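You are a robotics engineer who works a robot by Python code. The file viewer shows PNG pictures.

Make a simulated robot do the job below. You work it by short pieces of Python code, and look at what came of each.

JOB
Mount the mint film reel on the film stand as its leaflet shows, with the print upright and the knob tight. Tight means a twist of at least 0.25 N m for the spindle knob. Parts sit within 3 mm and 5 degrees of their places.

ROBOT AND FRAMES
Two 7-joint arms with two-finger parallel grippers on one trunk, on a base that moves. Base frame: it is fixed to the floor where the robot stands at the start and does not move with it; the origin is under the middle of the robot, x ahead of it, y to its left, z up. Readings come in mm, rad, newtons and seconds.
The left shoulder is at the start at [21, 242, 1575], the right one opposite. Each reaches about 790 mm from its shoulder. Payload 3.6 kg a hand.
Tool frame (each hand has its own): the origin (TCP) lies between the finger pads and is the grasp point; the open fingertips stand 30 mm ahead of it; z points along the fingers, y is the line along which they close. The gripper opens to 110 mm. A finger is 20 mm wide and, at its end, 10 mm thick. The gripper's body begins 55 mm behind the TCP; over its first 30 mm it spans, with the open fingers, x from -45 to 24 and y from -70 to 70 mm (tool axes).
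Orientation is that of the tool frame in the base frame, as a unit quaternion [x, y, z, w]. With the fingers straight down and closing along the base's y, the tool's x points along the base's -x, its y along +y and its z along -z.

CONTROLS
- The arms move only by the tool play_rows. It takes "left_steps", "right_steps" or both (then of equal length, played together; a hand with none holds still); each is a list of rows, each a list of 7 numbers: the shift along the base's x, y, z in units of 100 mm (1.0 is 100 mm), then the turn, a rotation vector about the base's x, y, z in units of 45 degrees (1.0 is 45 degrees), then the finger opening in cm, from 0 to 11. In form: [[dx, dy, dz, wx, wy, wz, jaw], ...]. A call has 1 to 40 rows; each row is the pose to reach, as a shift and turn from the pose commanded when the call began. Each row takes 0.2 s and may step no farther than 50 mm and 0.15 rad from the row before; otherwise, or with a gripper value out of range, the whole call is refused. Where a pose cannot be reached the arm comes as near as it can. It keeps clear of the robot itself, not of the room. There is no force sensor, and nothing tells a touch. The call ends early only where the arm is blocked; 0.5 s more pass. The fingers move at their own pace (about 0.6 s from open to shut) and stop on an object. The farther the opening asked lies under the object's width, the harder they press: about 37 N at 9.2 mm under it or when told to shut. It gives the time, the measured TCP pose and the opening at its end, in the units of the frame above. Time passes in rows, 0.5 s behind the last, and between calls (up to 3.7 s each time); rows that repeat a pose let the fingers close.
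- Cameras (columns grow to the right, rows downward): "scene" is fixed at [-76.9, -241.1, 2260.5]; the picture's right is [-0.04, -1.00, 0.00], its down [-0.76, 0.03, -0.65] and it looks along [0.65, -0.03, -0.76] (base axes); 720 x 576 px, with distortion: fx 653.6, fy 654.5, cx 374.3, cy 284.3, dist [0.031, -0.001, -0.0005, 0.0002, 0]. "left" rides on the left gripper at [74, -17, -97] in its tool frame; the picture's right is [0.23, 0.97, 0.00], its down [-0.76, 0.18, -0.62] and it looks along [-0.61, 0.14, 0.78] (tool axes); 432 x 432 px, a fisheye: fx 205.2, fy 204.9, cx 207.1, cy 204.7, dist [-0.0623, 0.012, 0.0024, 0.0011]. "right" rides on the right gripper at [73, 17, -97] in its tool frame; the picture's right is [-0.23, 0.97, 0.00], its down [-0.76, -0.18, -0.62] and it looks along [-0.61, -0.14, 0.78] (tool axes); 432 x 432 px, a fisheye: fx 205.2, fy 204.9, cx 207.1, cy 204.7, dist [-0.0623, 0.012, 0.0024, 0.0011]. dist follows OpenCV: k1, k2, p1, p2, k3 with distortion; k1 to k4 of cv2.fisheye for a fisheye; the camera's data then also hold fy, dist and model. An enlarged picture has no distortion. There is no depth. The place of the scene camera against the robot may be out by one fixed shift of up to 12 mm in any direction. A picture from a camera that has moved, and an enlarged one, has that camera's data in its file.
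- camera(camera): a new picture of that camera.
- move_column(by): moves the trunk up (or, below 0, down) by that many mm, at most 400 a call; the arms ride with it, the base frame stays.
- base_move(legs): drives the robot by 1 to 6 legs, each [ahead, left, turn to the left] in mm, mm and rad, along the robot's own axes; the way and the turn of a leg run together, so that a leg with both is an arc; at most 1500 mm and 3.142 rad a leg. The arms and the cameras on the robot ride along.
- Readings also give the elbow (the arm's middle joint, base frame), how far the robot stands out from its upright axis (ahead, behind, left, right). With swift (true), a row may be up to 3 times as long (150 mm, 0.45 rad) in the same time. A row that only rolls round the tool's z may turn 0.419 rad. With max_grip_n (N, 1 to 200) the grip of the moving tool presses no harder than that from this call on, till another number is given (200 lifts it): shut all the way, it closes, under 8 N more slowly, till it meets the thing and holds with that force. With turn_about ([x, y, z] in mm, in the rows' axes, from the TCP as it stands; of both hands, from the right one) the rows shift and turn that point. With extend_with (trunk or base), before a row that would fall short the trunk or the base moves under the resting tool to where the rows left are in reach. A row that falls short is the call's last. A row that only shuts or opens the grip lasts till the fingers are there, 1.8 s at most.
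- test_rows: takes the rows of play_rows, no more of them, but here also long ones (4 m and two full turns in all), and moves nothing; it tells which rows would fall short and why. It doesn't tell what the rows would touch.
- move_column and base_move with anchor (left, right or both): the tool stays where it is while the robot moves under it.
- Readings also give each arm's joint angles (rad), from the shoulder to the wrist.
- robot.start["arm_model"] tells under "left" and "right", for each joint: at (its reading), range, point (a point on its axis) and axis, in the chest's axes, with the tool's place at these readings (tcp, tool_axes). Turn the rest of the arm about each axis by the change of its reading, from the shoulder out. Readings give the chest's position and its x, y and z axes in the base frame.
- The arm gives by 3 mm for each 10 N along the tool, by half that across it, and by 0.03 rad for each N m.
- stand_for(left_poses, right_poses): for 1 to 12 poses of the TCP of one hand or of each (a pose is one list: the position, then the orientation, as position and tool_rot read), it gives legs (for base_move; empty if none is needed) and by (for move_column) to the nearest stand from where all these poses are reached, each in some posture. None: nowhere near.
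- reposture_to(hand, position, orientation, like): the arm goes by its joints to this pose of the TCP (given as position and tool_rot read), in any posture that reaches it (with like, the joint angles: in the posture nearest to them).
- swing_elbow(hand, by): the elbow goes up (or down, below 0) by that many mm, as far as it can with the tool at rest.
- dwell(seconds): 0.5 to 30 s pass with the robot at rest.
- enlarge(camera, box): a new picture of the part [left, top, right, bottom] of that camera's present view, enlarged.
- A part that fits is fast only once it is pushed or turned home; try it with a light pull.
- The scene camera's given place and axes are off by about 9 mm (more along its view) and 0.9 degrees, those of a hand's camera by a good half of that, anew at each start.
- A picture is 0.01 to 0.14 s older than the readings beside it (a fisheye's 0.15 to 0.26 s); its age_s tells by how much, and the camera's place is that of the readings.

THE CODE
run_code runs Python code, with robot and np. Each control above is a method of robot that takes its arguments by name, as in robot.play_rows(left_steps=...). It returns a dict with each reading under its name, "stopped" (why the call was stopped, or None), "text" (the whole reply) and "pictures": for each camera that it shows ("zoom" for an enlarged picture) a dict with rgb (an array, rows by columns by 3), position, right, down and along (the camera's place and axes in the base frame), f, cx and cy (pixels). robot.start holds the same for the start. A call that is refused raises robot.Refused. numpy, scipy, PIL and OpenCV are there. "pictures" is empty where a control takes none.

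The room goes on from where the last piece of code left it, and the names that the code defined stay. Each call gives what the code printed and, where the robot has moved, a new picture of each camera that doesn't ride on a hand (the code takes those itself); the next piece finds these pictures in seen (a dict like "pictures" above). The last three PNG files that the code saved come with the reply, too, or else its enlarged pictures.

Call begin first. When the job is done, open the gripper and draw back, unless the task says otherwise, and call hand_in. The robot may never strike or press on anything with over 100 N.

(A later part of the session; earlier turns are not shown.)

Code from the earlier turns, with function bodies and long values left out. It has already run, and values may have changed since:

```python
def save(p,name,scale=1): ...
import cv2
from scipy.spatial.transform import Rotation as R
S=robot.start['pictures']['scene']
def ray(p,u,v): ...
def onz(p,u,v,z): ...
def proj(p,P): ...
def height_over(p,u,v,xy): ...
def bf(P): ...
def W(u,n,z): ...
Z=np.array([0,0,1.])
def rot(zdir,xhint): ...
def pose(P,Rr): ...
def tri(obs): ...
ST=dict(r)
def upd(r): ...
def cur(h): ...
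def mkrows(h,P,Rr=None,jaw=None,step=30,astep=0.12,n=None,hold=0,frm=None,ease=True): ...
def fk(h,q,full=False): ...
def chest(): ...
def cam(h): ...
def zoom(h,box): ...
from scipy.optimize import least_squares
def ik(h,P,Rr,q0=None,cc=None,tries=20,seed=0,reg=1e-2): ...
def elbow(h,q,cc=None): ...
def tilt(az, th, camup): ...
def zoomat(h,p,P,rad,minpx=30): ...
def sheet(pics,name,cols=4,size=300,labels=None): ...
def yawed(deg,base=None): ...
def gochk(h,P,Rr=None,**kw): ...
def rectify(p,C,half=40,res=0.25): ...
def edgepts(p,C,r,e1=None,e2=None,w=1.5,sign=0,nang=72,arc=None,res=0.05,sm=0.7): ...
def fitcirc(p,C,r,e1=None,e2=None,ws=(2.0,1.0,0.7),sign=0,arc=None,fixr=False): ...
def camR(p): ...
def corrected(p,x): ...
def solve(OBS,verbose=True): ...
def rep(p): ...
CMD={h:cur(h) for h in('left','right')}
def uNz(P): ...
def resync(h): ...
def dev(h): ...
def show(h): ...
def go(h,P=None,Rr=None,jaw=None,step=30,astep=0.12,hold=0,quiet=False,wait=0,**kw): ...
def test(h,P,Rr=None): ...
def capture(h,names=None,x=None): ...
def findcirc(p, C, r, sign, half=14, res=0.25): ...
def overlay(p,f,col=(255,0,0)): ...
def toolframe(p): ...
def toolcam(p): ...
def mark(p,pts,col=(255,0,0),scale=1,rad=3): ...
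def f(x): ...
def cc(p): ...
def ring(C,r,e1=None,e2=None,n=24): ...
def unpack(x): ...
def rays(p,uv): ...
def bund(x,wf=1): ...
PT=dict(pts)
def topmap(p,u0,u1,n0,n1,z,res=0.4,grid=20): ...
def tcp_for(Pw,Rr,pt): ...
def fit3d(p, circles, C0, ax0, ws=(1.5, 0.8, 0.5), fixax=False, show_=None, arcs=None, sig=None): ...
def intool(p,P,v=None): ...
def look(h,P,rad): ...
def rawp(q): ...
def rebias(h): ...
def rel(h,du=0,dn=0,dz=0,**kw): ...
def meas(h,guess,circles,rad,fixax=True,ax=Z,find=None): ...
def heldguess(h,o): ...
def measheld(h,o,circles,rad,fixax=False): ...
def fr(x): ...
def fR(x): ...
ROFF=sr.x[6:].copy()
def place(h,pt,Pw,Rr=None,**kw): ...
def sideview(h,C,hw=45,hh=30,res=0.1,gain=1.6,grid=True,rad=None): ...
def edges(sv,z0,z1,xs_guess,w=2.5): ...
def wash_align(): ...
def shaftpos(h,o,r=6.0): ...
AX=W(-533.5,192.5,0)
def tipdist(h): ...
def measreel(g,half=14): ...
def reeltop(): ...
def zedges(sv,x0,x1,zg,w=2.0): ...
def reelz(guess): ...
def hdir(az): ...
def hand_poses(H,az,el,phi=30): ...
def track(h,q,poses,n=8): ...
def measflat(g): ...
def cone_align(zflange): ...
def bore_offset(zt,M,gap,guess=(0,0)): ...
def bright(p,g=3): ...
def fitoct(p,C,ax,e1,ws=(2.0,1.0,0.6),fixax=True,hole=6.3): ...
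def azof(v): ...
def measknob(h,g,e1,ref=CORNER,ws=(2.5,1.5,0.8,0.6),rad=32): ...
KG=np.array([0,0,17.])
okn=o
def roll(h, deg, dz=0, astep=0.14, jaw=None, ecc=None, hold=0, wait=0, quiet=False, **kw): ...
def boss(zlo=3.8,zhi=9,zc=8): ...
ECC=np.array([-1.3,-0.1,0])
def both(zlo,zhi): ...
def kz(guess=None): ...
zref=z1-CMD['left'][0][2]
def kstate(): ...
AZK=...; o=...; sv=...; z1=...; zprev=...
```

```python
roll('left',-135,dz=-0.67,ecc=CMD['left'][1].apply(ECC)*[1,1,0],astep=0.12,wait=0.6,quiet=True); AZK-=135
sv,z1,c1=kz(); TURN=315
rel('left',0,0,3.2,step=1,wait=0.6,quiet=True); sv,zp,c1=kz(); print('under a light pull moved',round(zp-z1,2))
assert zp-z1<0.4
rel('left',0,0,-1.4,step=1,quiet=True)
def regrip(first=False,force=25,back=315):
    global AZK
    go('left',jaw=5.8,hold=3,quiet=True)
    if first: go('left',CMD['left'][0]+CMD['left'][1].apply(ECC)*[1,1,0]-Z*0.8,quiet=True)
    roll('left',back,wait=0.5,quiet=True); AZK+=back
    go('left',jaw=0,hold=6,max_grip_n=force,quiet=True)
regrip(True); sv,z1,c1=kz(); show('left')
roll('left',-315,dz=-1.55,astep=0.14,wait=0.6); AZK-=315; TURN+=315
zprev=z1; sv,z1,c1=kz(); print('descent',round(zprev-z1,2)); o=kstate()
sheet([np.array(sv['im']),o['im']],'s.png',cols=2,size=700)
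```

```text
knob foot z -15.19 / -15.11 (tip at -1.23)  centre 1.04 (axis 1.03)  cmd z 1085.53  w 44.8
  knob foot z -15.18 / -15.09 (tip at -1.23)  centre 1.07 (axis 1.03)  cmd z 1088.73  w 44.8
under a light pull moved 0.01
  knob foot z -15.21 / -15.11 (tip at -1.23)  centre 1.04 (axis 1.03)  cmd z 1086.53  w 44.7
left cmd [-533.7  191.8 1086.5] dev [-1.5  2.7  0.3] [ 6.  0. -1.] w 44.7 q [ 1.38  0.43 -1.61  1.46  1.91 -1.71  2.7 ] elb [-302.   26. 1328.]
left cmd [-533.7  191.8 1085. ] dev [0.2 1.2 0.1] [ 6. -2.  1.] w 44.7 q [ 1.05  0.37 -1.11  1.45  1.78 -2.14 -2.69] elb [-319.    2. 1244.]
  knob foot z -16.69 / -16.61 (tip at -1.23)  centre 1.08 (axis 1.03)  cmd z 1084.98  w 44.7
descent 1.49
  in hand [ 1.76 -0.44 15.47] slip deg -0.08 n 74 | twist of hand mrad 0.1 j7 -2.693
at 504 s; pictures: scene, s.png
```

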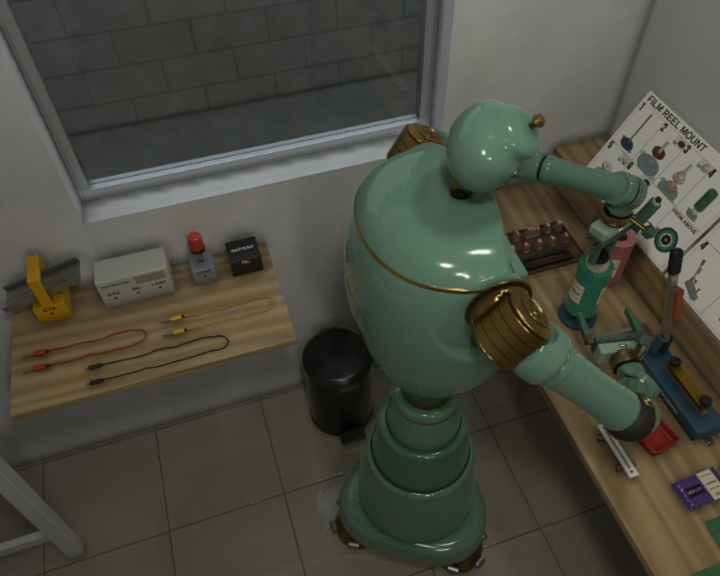

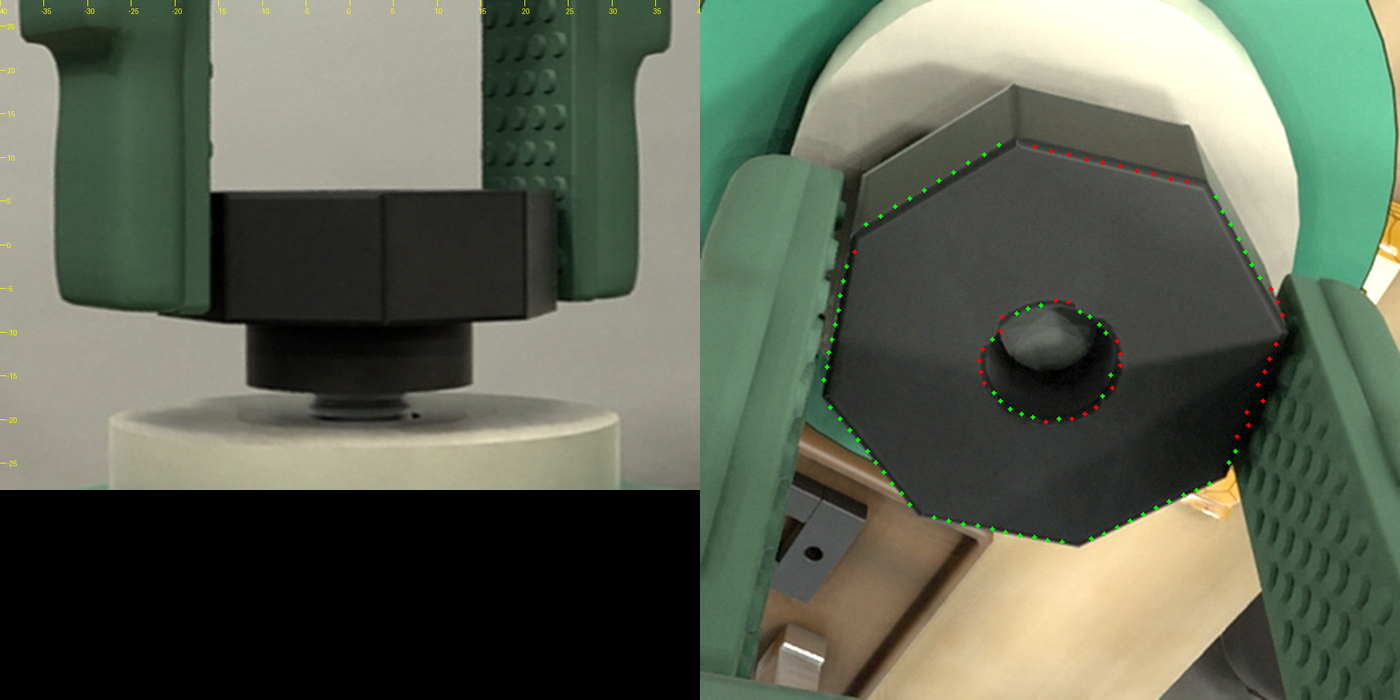

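```python
def gap():
    sv,z,c=kz(); zf=zedges(sv,-6,8,[-22.9],1.0)[0]; print('  flange front edge',round(zf,2)); return sv,z
regrip(force=20)
roll('left',-315,dz=-1.53,astep=0.14,wait=0.6,quiet=True); AZK-=315; TURN+=315
zprev=z1; sv,z1=gap(); print('descent',round(zprev-z1,2)); o=kstate()
regrip(force=14)
roll('left',-180,dz=-0.87,astep=0.12,wait=0.6,quiet=True); AZK-=180; TURN+=180
zprev=z1; sv,z1=gap(); print('descent',round(zprev-z1,2),'turned',TURN); o=kstate()
sheet([np.array(sv['im']),o['im']],'s.png',cols=2,size=800)
```

```text
knob foot z -21.01 / -21.66 (tip at -1.23)  centre 1.12 (axis 1.03)  cmd z 1083.45  w 44.6
  flange front edge -21.9
descent 4.68
  in hand [ 1.17 -0.49 14.53] slip deg -0.05 n 78 | twist of hand mrad -1.9 j7 -2.704
  knob foot z -20.96 / -21.51 (tip at -1.23)  centre 1.12 (axis 1.03)  cmd z 1082.58  w 45.0
  flange front edge -21.98
descent -0.1 turned 1125
  in hand [ 0.16 -0.35 16.61] slip deg -0.12 n 62 | twist of hand mrad -2.4 j7 -0.379
at 544 s; pictures: scene, s.png
```

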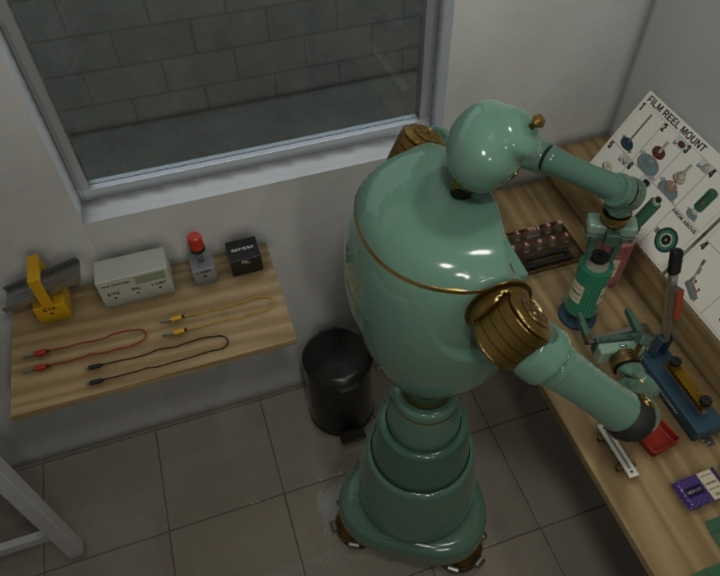

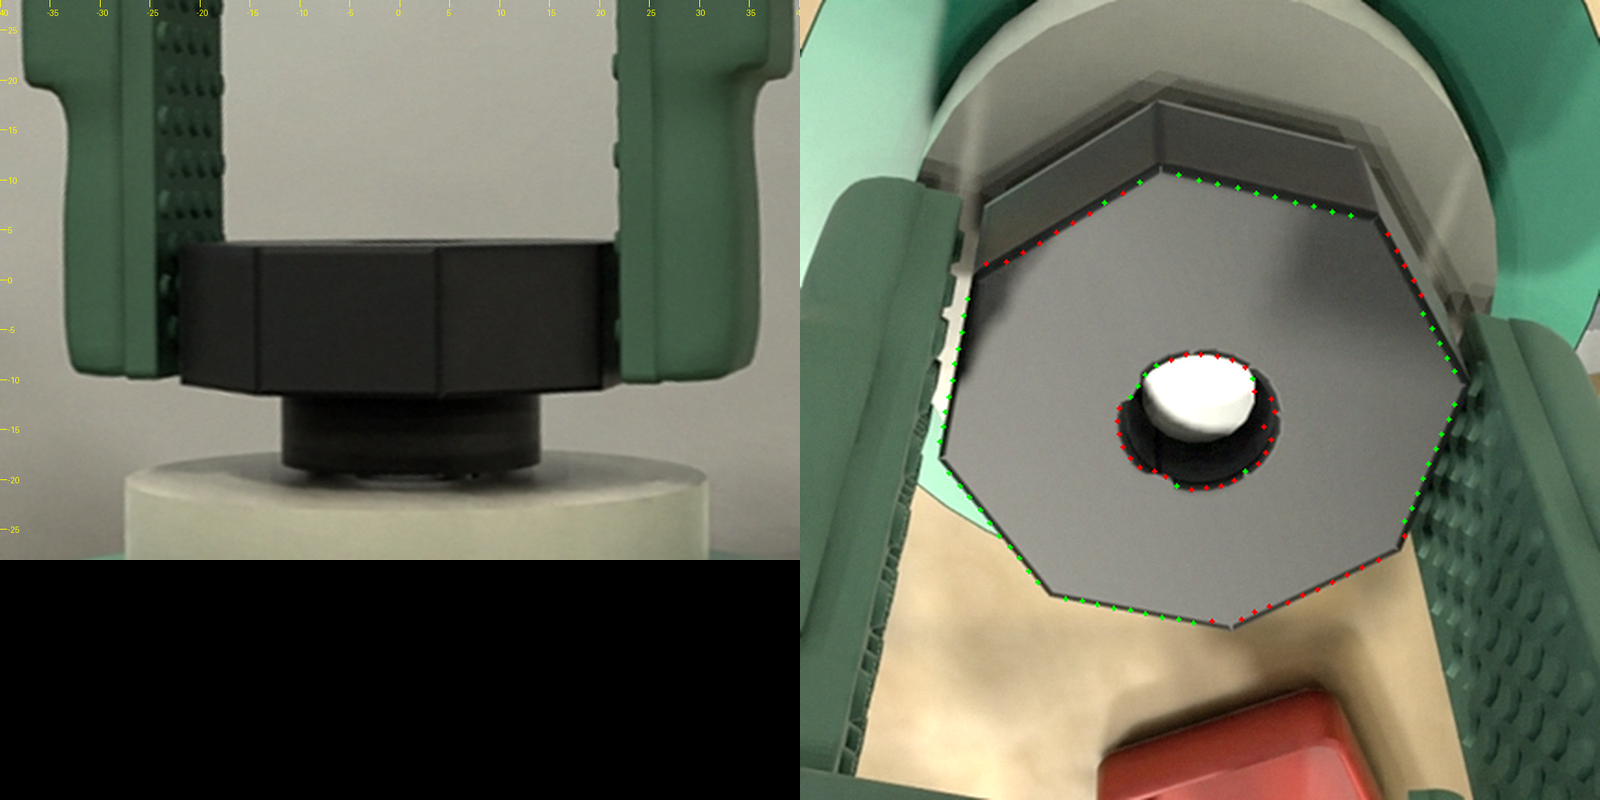

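```python
def ktop(g):
    sv=sideview('right',PT['tip']+ROFF,hw=40,hh=28,res=0.08); return sv,zedges(sv,-3,5,[g],1.2)[0]
def twist():
    p=cam('left'); tt,MM=toolframe(p); return (R.from_matrix(MM)*CMD['left'][1].inv()).as_rotvec()[2]*1000
sv,zt_=ktop(3.9); print('top',round(zt_,2))
LOG=[]
def step(deg,dz=None):
    global AZK,TURN,zt_,sv,o
    roll('left',-deg,dz=-1.75*deg/360 if dz is None else dz,astep=0.05,wait=0.7,quiet=True); AZK-=deg; TURN+=deg
    zp=zt_; sv,zt_=ktop(zt_-0.1); print('turned',TURN,'az',AZK,'top',round(zt_,2),'d',round(zp-zt_,2),'w',ST['left_grip_width'],end=''); o=kstate(); LOG.append((TURN,zt_,o['tw']*1000,o['slip'])); return o
for k in range(3):
    o=step(45)
    if o['tw']>0.005 or abs(o['slip'])>1.5: break
sv['im'].save('s.png')
```

```text
top 4.06
turned 1170 az 20 top 3.84 d 0.22 w 45.0  in hand [ 1.31 -0.39 15.09] slip deg -0.08 n 67 | twist of hand mrad -1.5 j7 -1.157
turned 1215 az -25 top 2.91 d 0.93 w 45.0  in hand [ 1.36 -0.42 15.07] slip deg 0.37 n 86 | twist of hand mrad -0.4 j7 -1.934
turned 1260 az -70 top 3.43 d -0.52 w 45.0  in hand [ 1.45 -0.43 14.96] slip deg 0.24 n 73 | twist of hand mrad -1.7 j7 -2.707
at 558 s; pictures: scene, s.png
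```

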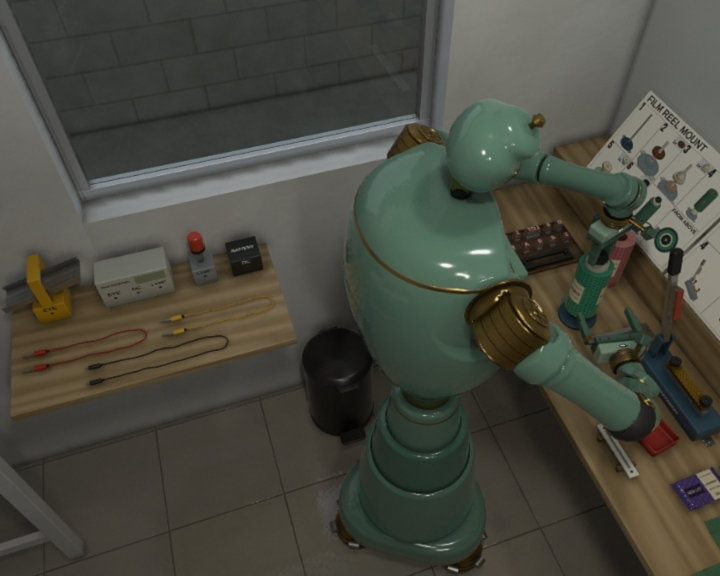

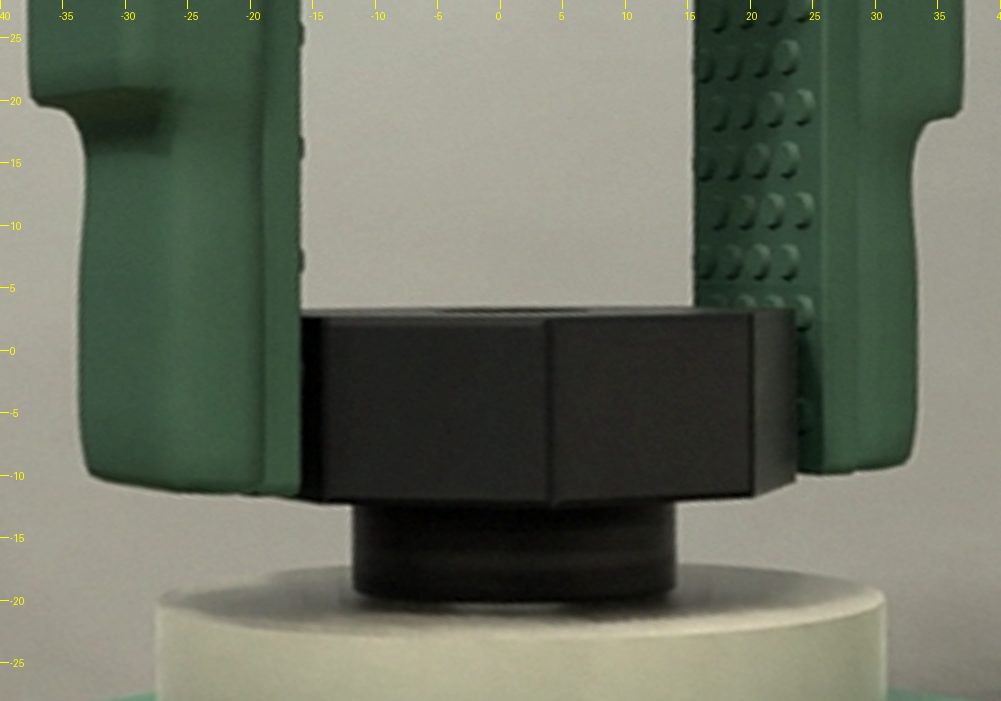

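```python
regrip(force=14); upd(robot.dwell(seconds=0.6)); o=kstate(); sl0=o['slip']
for k in range(12):
    o=step(20)
    if o['tw']>0.005 or abs(o['slip']-sl0)>1.2: break
sheet([np.array(sv['im']),o['im']],'s.png',cols=2,size=700)
```

```text
in hand [ 1.12 -0.48 15.17] slip deg 0.61 n 81 | twist of hand mrad 0.8 j7 2.697
turned 1280 az 225 top 3.26 d 0.17 w 45.0  in hand [ 1.04 -0.4  15.21] slip deg 0.48 n 62 | twist of hand mrad -3.3 j7 2.353
turned 1300 az 205 top 3.14 d 0.12 w 45.0  in hand [ 1.38 -0.52 14.76] slip deg 0.31 n 89 | twist of hand mrad -5.4 j7 2.012
turned 1320 az 185 top 4.01 d -0.87 w 45.0  in hand [ 1.04 -0.4  15.2 ] slip deg 0.52 n 70 | twist of hand mrad -2.8 j7 1.674
turned 1340 az 165 top 4.01 d 0.0 w 45.0  in hand [ 0.99 -0.38 15.3 ] slip deg 0.63 n 80 | twist of hand mrad 1.2 j7 1.335
turned 1360 az 145 top 2.89 d 1.12 w 45.0  in hand [ 1.01 -0.39 15.26] slip deg 0.61 n 74 | twist of hand mrad 0.5 j7 0.995
turned 1380 az 125 top 2.79 d 0.1 w 45.0  in hand [ 1.29 -0.52 14.81] slip deg 0.29 n 83 | twist of hand mrad 4.6 j7 0.654
turned 1400 az 105 top 2.75 d 0.05 w 45.0  in hand [ 1.24 -0.54 14.86] slip deg 0.41 n 73 | twist of hand mrad 2.1 j7 0.318
turned 1420 az 85 top 2.6 d 0.15 w 45.0  in hand [ 1.45 -0.54 14.54] slip deg 0.42 n 67 | twist of hand mrad 3.2 j7 -0.026
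turned 1440 az 65 top 2.59 d 0.0 w 45.0  in hand [-1.000e-02 -1.900e-01  1.633e+01] slip deg 0.37 n 58 | twist of hand mrad 3.3 j7 -0.37
turned 1460 az 45 top 2.58 d 0.01 w 45.0  in hand [ 1.02 -0.4  15.1 ] slip deg 0.65 n 60 | twist of hand mrad 7.2 j7 -0.716
at 596 s; pictures: scene, s.png
```

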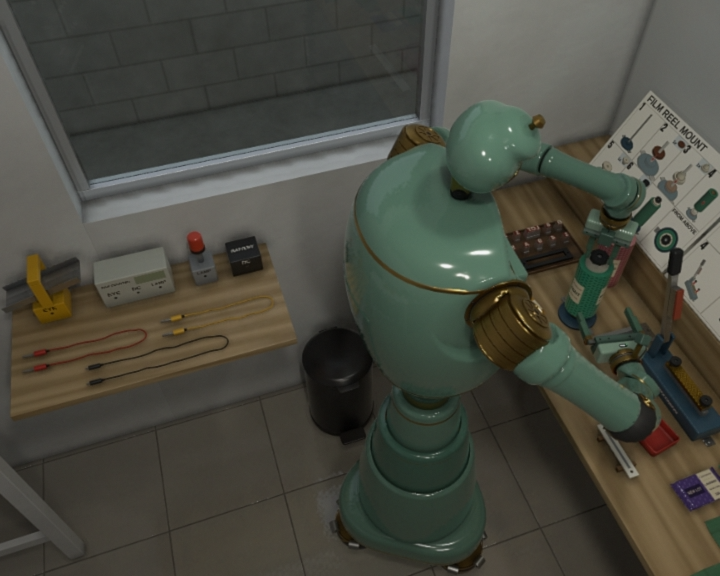

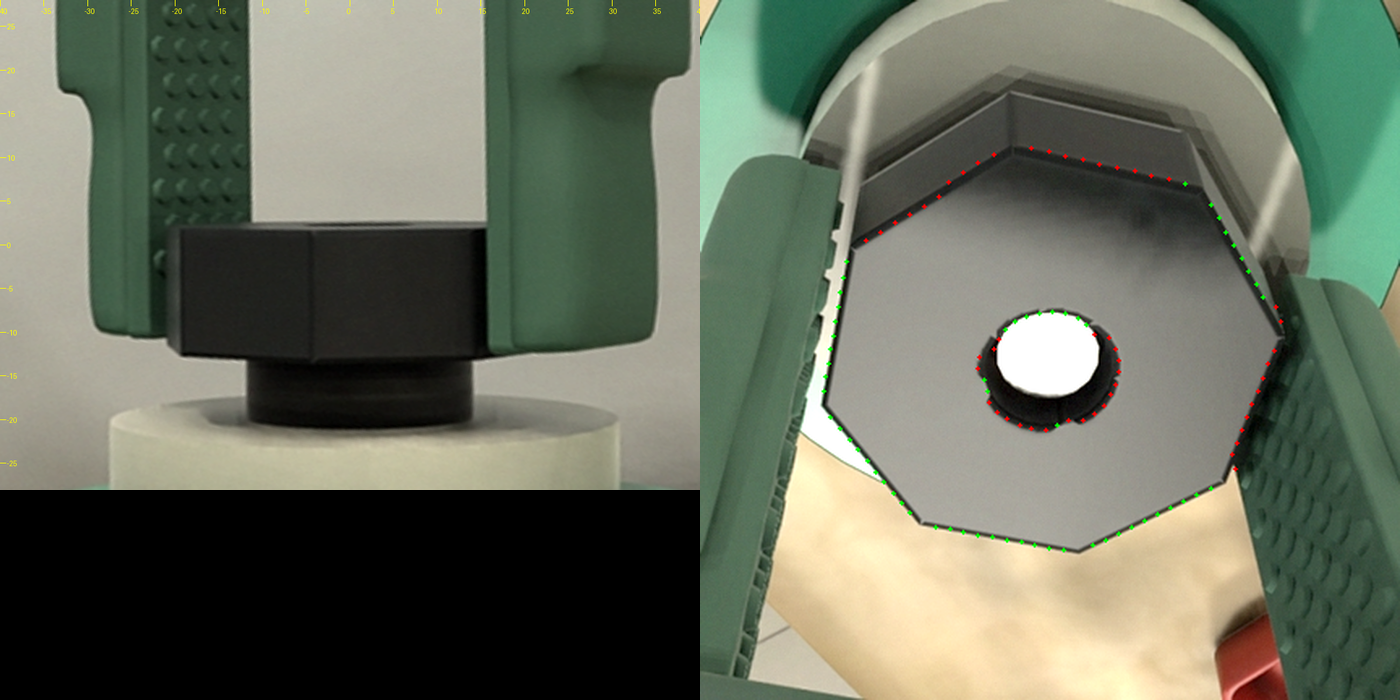

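```python
BOXES=[[60,40,150,130],[150,10,280,90],[280,60,380,150],[20,110,100,190],[320,120,410,200]]
def snap(): return [cc(zoom('left',b)) for b in BOXES]+[cc(cam('left'))]
def handyaw(A,B,verbose=False):
    Pa=[];Pb=[]
    for a,b in zip(A[:-1],B[:-1]):
        ga,gb=[cv2.cvtColor(np.asarray(x['rgb']).astype('uint8'),cv2.COLOR_RGB2GRAY) for x in(a,b)]
        ga,gb=[cv2.GaussianBlur(np.clip(g.astype(float)/g.mean()*90,0,255).astype('uint8'),(0,0),1.0) for g in(ga,gb)]
        pts=cv2.goodFeaturesToTrack(ga,60,0.04,12,blockSize=7)
        if pts is None: continue
        q,st,err=cv2.calcOpticalFlowPyrLK(ga,gb,pts,None,winSize=(21,21),maxLevel=3)
        back,st2,_=cv2.calcOpticalFlowPyrLK(gb,ga,q,None,winSize=(21,21),maxLevel=3)
        ok=(st[:,0]==1)&(np.linalg.norm(back-pts,axis=2)[:,0]<0.15)
        rgb=np.asarray(a['rgb']).astype(float)
        for p0,p1 in zip(pts[ok,0],q[ok,0]):
            pt=rgb[max(int(p0[1])-8,0):int(p0[1])+9,max(int(p0[0])-8,0):int(p0[0])+9].reshape(-1,3)
            if np.mean(pt[:,1]>1.12*pt[:,0])>0.05: continue   # skip fingers and reel
            Pa.append(rays(a,p0[None].astype(float))[0]); Pb.append(rays(a,p1[None].astype(float))[0])
    Pa=np.array(Pa);Pb=np.array(Pb); Pa/=np.linalg.norm(Pa,axis=1)[:,None]; Pb/=np.linalg.norm(Pb,axis=1)[:,None]
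    o_=A[0]['position']; tcp=CMD['left'][0]
    dist=np.where(Pa[:,2]<-0.2,(840-o_[2])/np.minimum(Pa[:,2],-0.2),450); dist=np.clip(dist,200,600); X=o_+Pa*dist[:,None]
    def F(x):
        Rx=R.from_rotvec(x[:3]/1000); on=tcp+Rx.apply(o_-tcp)+x[3:]; d=Rx.inv().apply(X-on); d/=np.linalg.norm(d,axis=1)[:,None]
        return np.r_[(d-Pb).ravel()*1000,x[3:]*1.0]
    s=least_squares(F,np.zeros(6),loss='cauchy',f_scale=0.3)
    print('hand moved: rot mrad',s.x[:3].round(2),'shift',s.x[3:].round(2),'pts',len(Pa),'med res',np.median(np.abs(s.fun)).round(2)); return s.x[2]
def springback():
    A=snap(); t0=twist(); j0=ST['left_joint angles'][6]
    go('left',jaw=5.6,hold=4,wait=0.8,quiet=True)
    B=snap(); t1=twist(); y=handyaw(A,B)
    print('readings: twist %.1f -> %.1f mrad, j7 %.3f -> %.3f;  torque by image %.2f N m'%(t0,t1,j0,ST['left_joint angles'][6],-y/30)); return A,B,-y/30
A,B,T=springback(); sheet(A,'s.png',cols=3,size=432)
```

```text
hand moved: rot mrad [ 1.43  1.48 -9.08] shift [ 0.47 -0.9  -0.06] pts 135 med res 0.15
readings: twist 7.2 -> -3.0 mrad, j7 -0.716 -> -0.726;  torque by image 0.30 N m
at 598 s; pictures: scene, s.png
```

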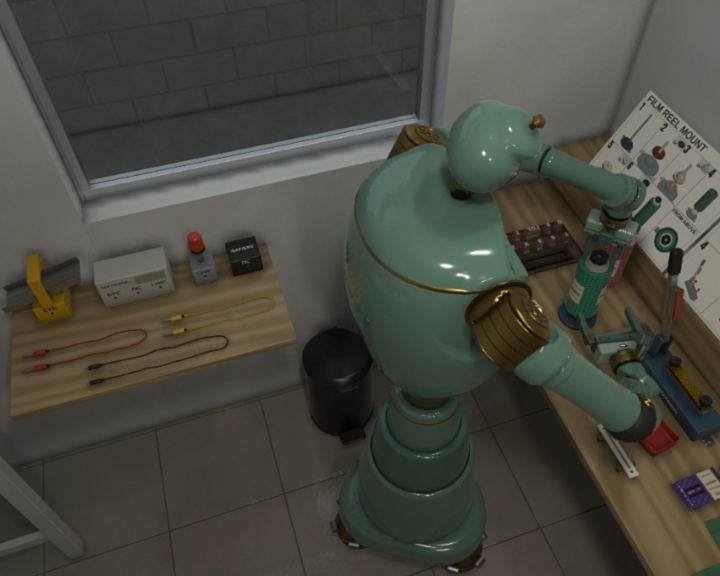

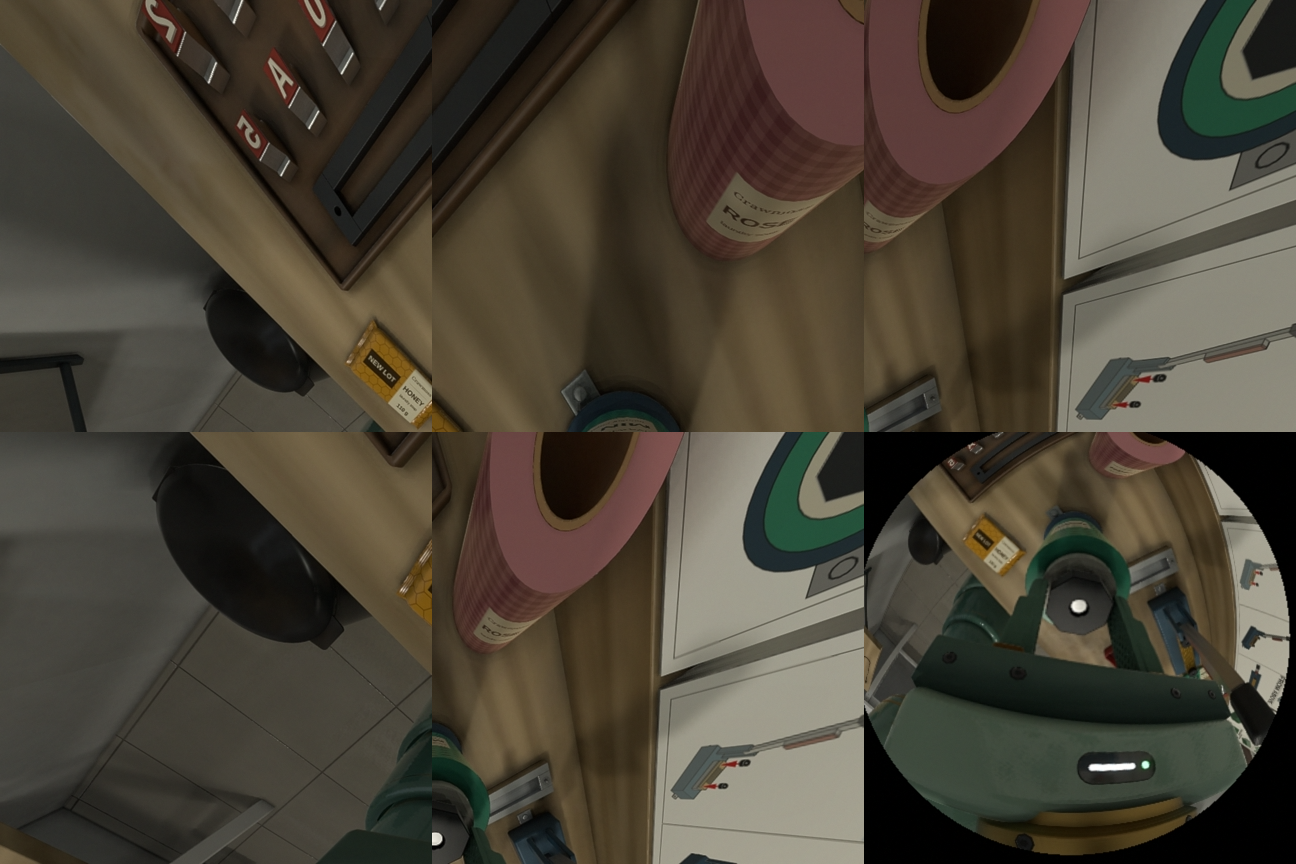

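```python
def knobaz():
    o=measknob('left',AX+Z*1066,CMD['left'][1].apply(okn['te1']),ref=KG); return o
o0=knobaz()
for k in range(2):
    go('left',jaw=0,hold=6,max_grip_n=18,wait=0.5,quiet=True)
    o=step(12,dz=0)
    A,B,T=springback(); o1=knobaz()
    if T>0.42: break
sheet([np.array(sv['im']),o1['im']],'s.png',cols=2,size=700)
```

```text
knob at [-532.9  192.9 1066.6] flat az 0.8 yawerr 1.0 73 / 112 tool [ 0.72 -0.78 14.66] rel [ 1.06 -0.05  2.34]
turned 1472 az 33 top 2.39 d 0.19 w 45.1  in hand [-0.61 -0.15 15.95] slip deg 0.84 n 60 | twist of hand mrad 6.4 j7 -0.922
hand moved: rot mrad [-0.23  1.34 -8.14] shift [-0.55  0.44  0.49] pts 140 med res 0.09
readings: twist 6.4 -> -0.6 mrad, j7 -0.922 -> -0.930;  torque by image 0.27 N m
knob at [-533.3  193.3 1064.6] flat az 34.1 yawerr 1.1 60 / 112 tool [-0.2  -0.35 16.52] rel [ 0.19 -0.36  0.48]
turned 1484 az 21 top 2.44 d -0.05 w 45.0  in hand [-0.14 -0.09 16.19] slip deg 1.03 n 55 | twist of hand mrad 8.7 j7 -1.129
hand moved: rot mrad [ -0.2    0.09 -11.35] shift [-0.62  0.36  0.15] pts 143 med res 0.11
readings: twist 8.7 -> -1.2 mrad, j7 -1.129 -> -1.136;  torque by image 0.38 N m
knob at [-533.7  192.  1064.5] flat az 22.6 yawerr 1.6 65 / 112 tool [ 0.2  -0.49 16.24] rel [0.54 0.01 0.76]
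at 612 s; pictures: scene, s.png
```

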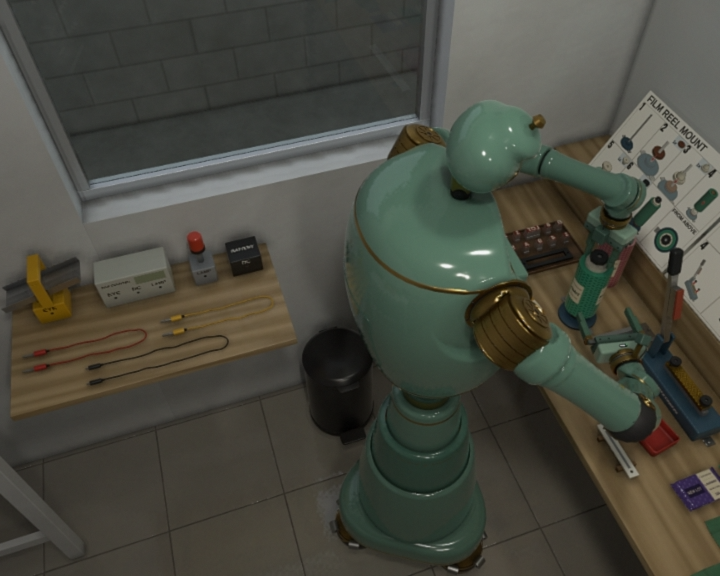

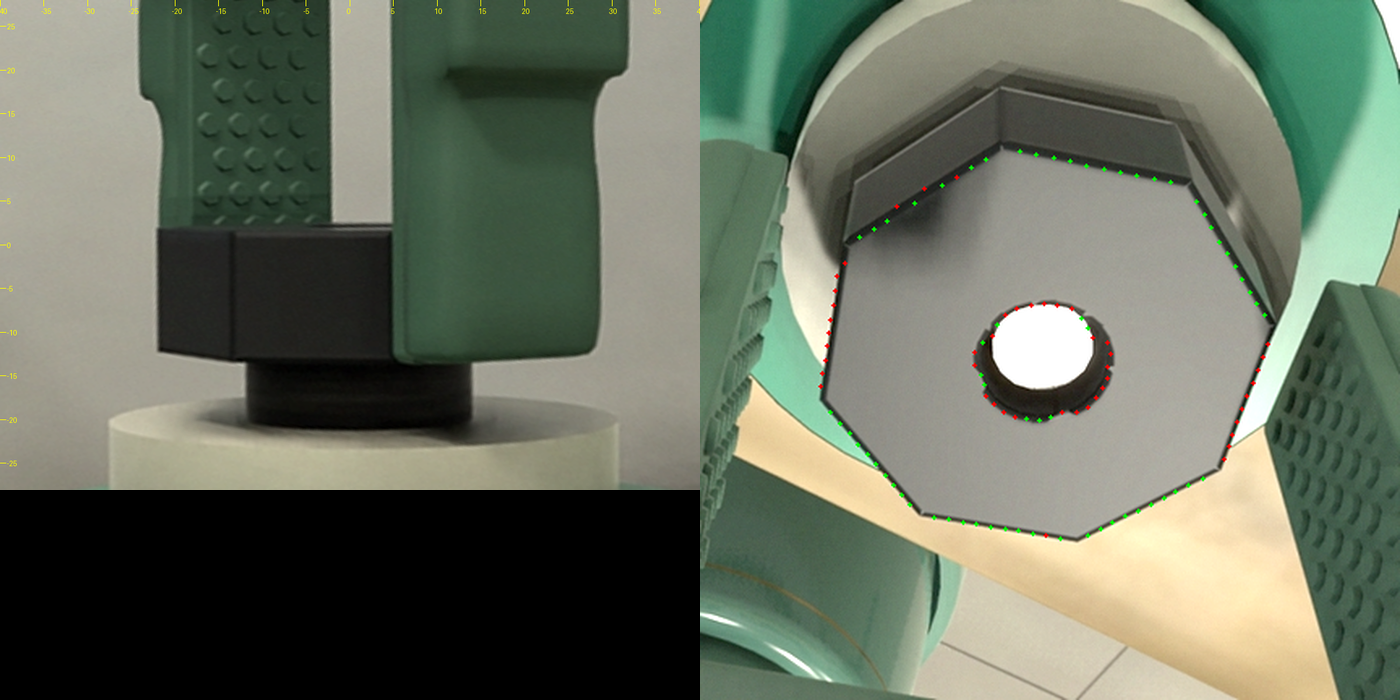

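```python
go('left',jaw=0,hold=6,max_grip_n=20,wait=0.5,quiet=True)
o=step(18,dz=0)
A,B,T=springback(); o1=knobaz()
upd(robot.dwell(seconds=2)); o2_=knobaz()
sheet([np.array(sv['im']),o2_['im']],'s.png',cols=2,size=700)
```

```text
turned 1502 az 3 top 3.47 d -1.03 w 45.0  in hand [ 1.53 -0.42 14.94] slip deg 1.81 n 62 | twist of hand mrad 8.7 j7 -1.438
hand moved: rot mrad [  0.26  -0.04 -11.11] shift [ 0.06 -0.49 -0.45] pts 158 med res 0.09
readings: twist 8.7 -> -0.2 mrad, j7 -1.438 -> -1.449;  torque by image 0.37 N m
knob at [-533.7  193.3 1066. ] flat az 5.5 yawerr 2.5 64 / 112 tool [ 0.98 -0.51 14.64] rel [0.57 0.96 2.36]
knob at [-533.7  193.3 1065.9] flat az 5.6 yawerr 2.6 68 / 112 tool [ 0.98 -0.53 14.64] rel [0.59 0.95 2.36]
at 621 s; pictures: scene, s.png
```

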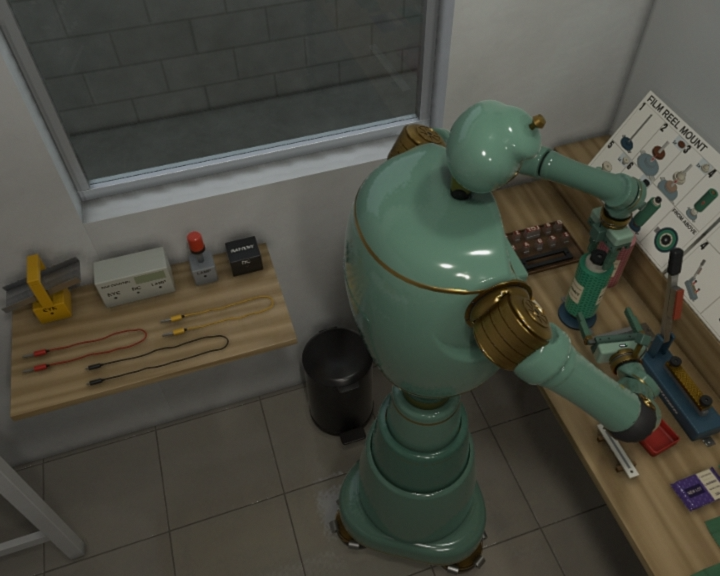

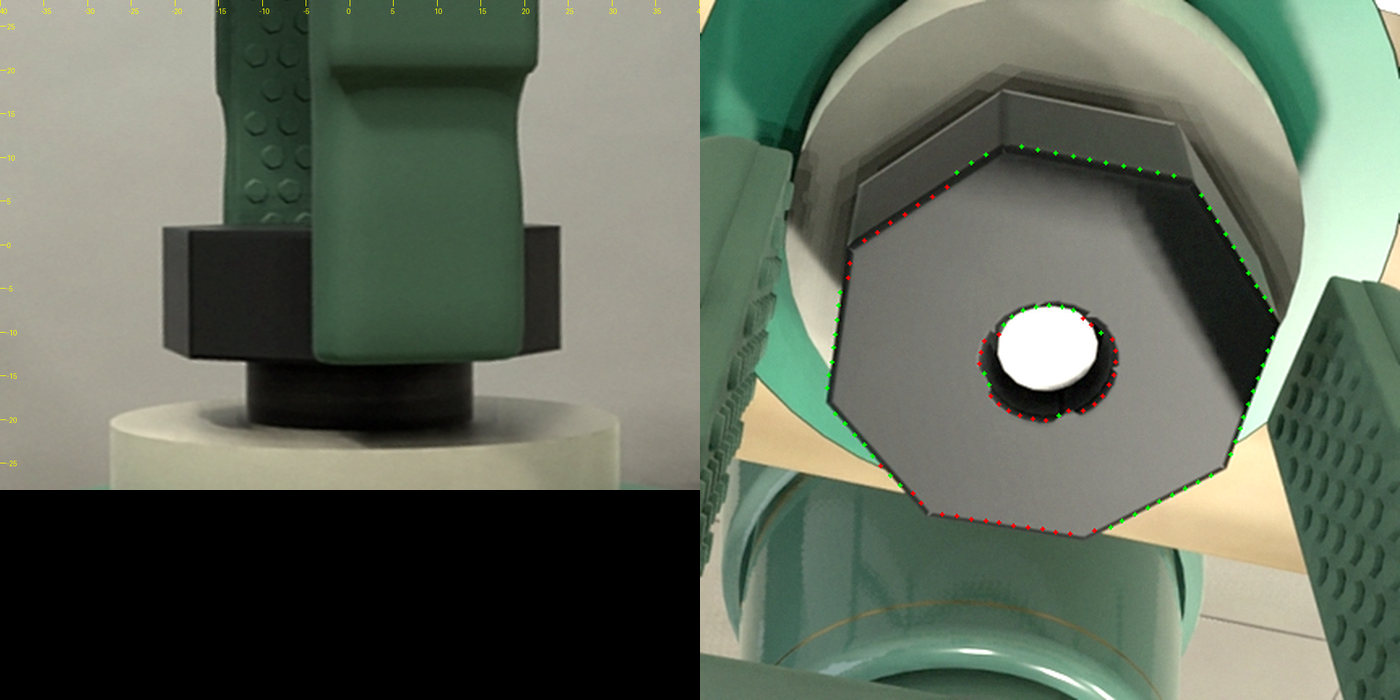

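```python
go('left',jaw=0,hold=6,max_grip_n=26,wait=0.5,quiet=True)
o=step(20,dz=0)
A,B,T=springback(); o1=knobaz()
```

```text
turned 1522 az -17 top 4.39 d -0.92 w 44.7  in hand [ 0.58 -0.49 15.09] slip deg 2.49 n 73 | twist of hand mrad 11.0 j7 -1.78
hand moved: rot mrad [  1.11   0.22 -11.05] shift [ 0.11  0.35 -0.44] pts 170 med res 0.09
readings: twist 11.0 -> 1.8 mrad, j7 -1.780 -> -1.789;  torque by image 0.37 N m
knob at [-533.9  193.3 1065.6] flat az 31.0 yawerr 2.9 82 / 112 tool [ 1.14 -0.44 14.56] rel [0.09 1.23 2.43]
at 628 s; pictures: scene, 1307_zoom.png, 1308_zoom.png, 1312_zoom.png
```

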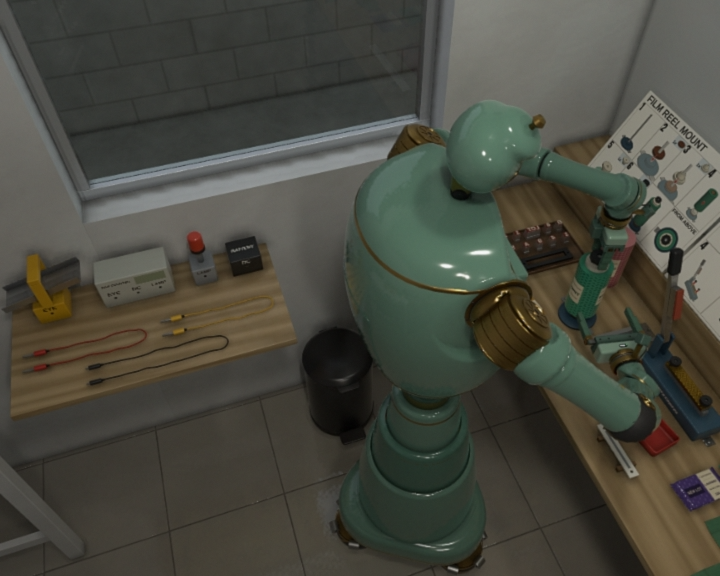

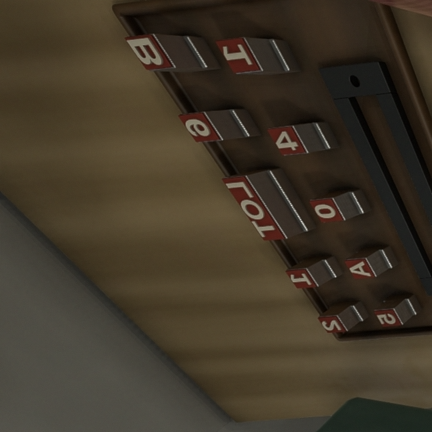

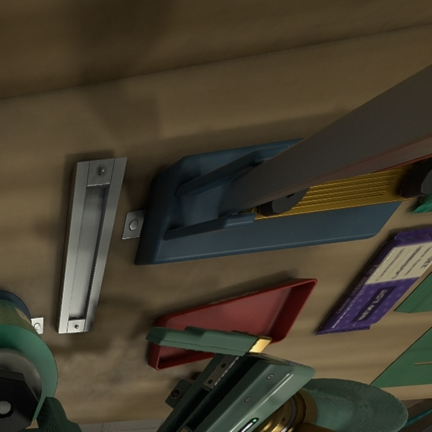

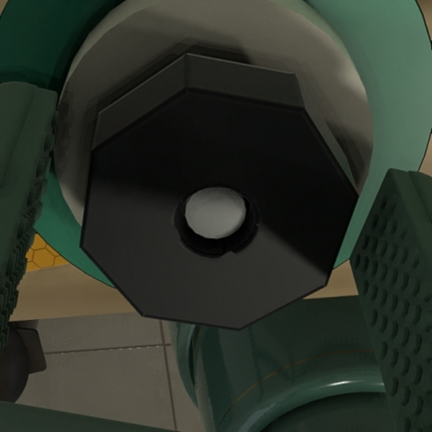

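```python
upd(robot.dwell(seconds=5))
go('left',jaw=0,hold=6,max_grip_n=26,wait=0.5,quiet=True)
roll('left',-2,astep=0.01,wait=0.7,quiet=True)
A,B,T=springback(); o1=knobaz()
go('left',jaw=8.0,hold=3,quiet=True)
rel('left',0,0,70,step=10,wait=0.8)
sv=sideview('right',PT['tip']+ROFF+Z*-15,hw=48,hh=30,res=0.08,gain=1.8)
s2=sideview('right',AX+ROFF+Z*950,hw=70,hh=135,res=0.3)
sheet([np.array(sv['im']),np.array(s2['im'])],'s.png',cols=2,size=900)
```

```text
hand moved: rot mrad [ -7.89   0.39 -12.06] shift [ 0.08 -0.33  0.56] pts 175 med res 0.08
readings: twist 9.1 -> -1.0 mrad, j7 -1.813 -> -1.824;  torque by image 0.40 N m
knob at [-534.4  194.8 1066.5] flat az 29.4 yawerr 3.5 88 / 112 tool [ 1.32 -0.41 15.6 ] rel [-0.05  1.38  1.4 ]
left cmd [-533.7  191.8 1151. ] dev [1.7 0.5 1. ] [-2. -4. -1.] w 79.8 q [ 1.26  0.42 -1.22  1.53  2.01 -2.17 -1.69] elb [-301.   21. 1298.]
at 643 s; pictures: scene, s.png
```

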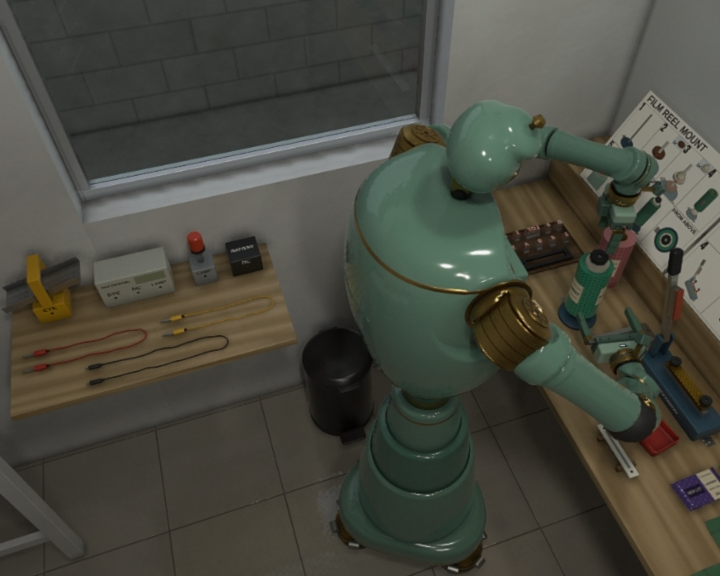

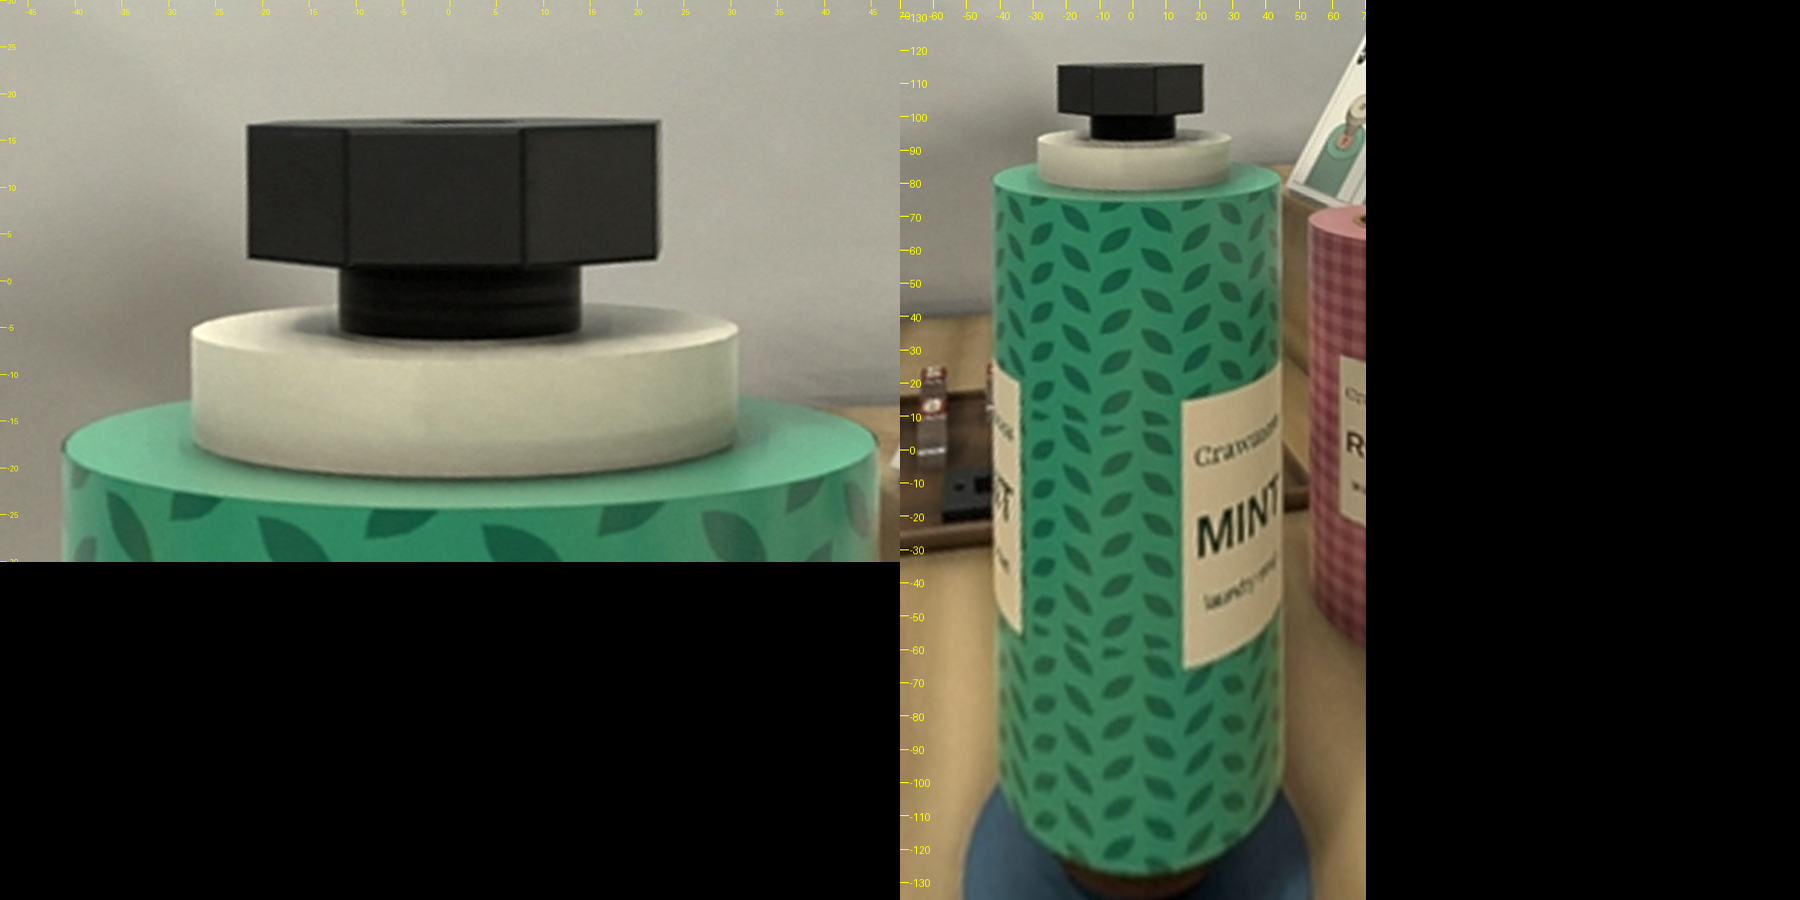

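```python
gochk('left',W(-370,70,1150),step=20,jaw=11)
gochk('right',W(-720,100,940),tilt(65,90,1),step=12,wait=1.0)
s2=sideview('right',AX+ROFF+Z*945,hw=70,hh=145,res=0.33)
gochk('right',W(-800,30,1060),tilt(55,70,1),step=15,wait=0.8)
sc=cam('scene')
a=np.asarray(S['rgb'])[130:560,420:720]; b=np.asarray(sc['rgb'])[130:560,420:720]
sheet([np.array(s2['im']),a,b],'s.png',cols=3,size=700)
sheet([cam('left'),cam('right')],'s2.png',cols=2,size=700)
```

```text
left cmd [-370.   70. 1150.] dev [-0.6 -0.2  1. ] [-5. -4. -2.] w 109.7 q [ 1.05  1.08 -1.1   2.15  2.05 -2.08 -1.77] elb [-144. -110. 1312.]
right cmd [-720.  100.  940.] dev [-1.  -0.8 -0.3] [ 0. -1.  2.] w 109.8 q [ 0.43  0.55 -1.26  1.18 -0.07  0.87 -2.94] elb [-1028.  -149.  1135.]
right cmd [-800.   30. 1060.] dev [-1.2 -2.3  1.1] [ 1. -1. -1.] w 109.8 q [ 0.11  1.12 -0.94  2.17 -0.01 -0.05 -2.41] elb [-1161.  -234.  1237.]
at 652 s; pictures: scene, s2.png
```

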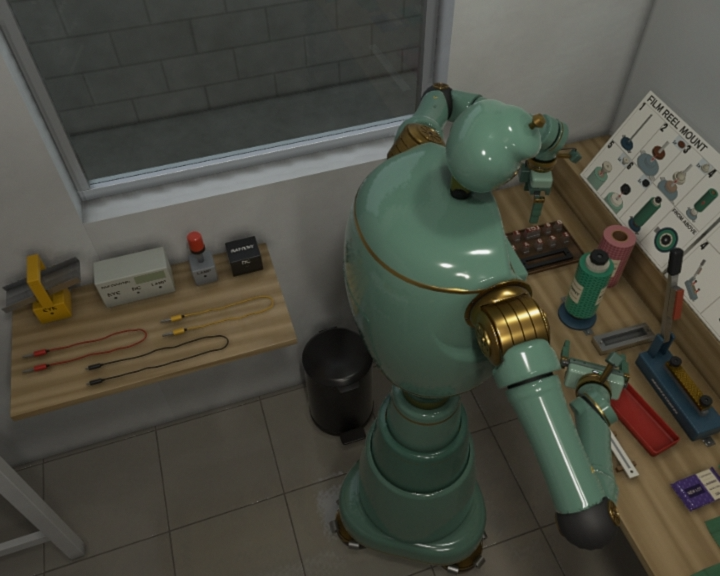

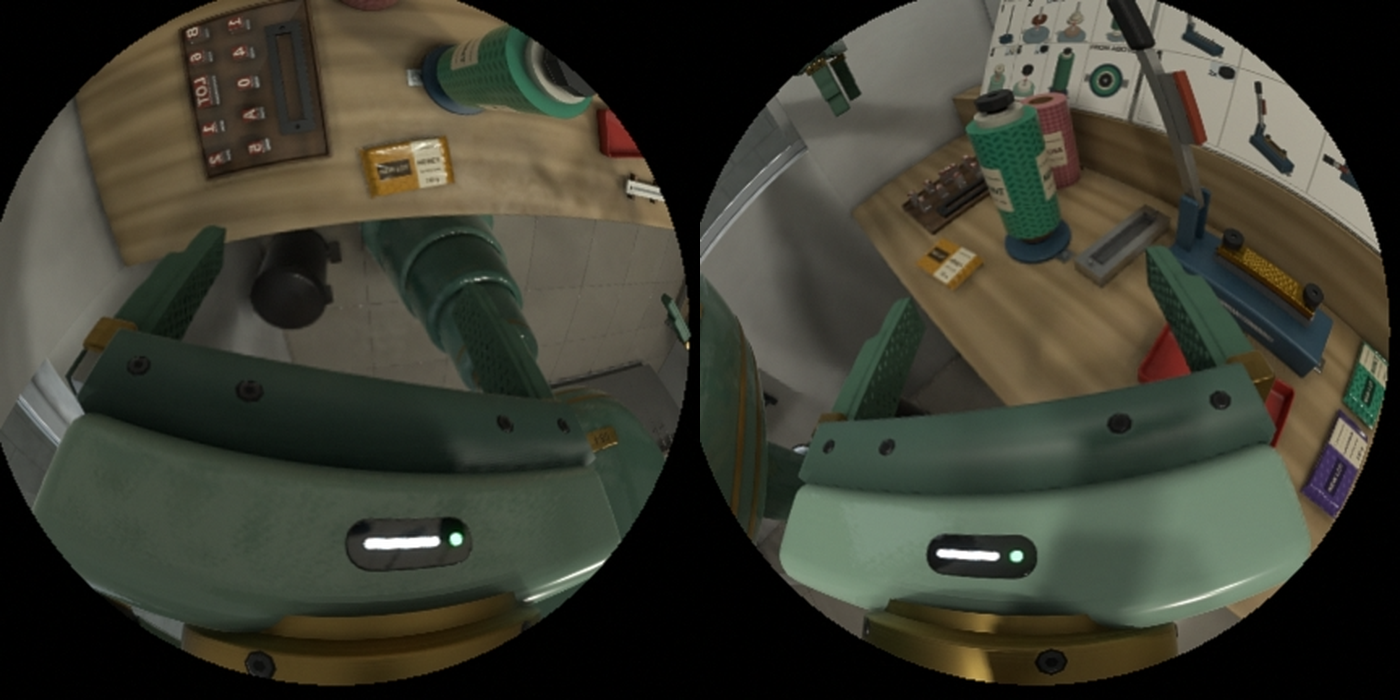

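```python
sheet([np.array(s2['im']),a,b],'final_compare.png',cols=3,size=700)
```

```text
at 652 s; pictures: none, as the robot has not moved
```

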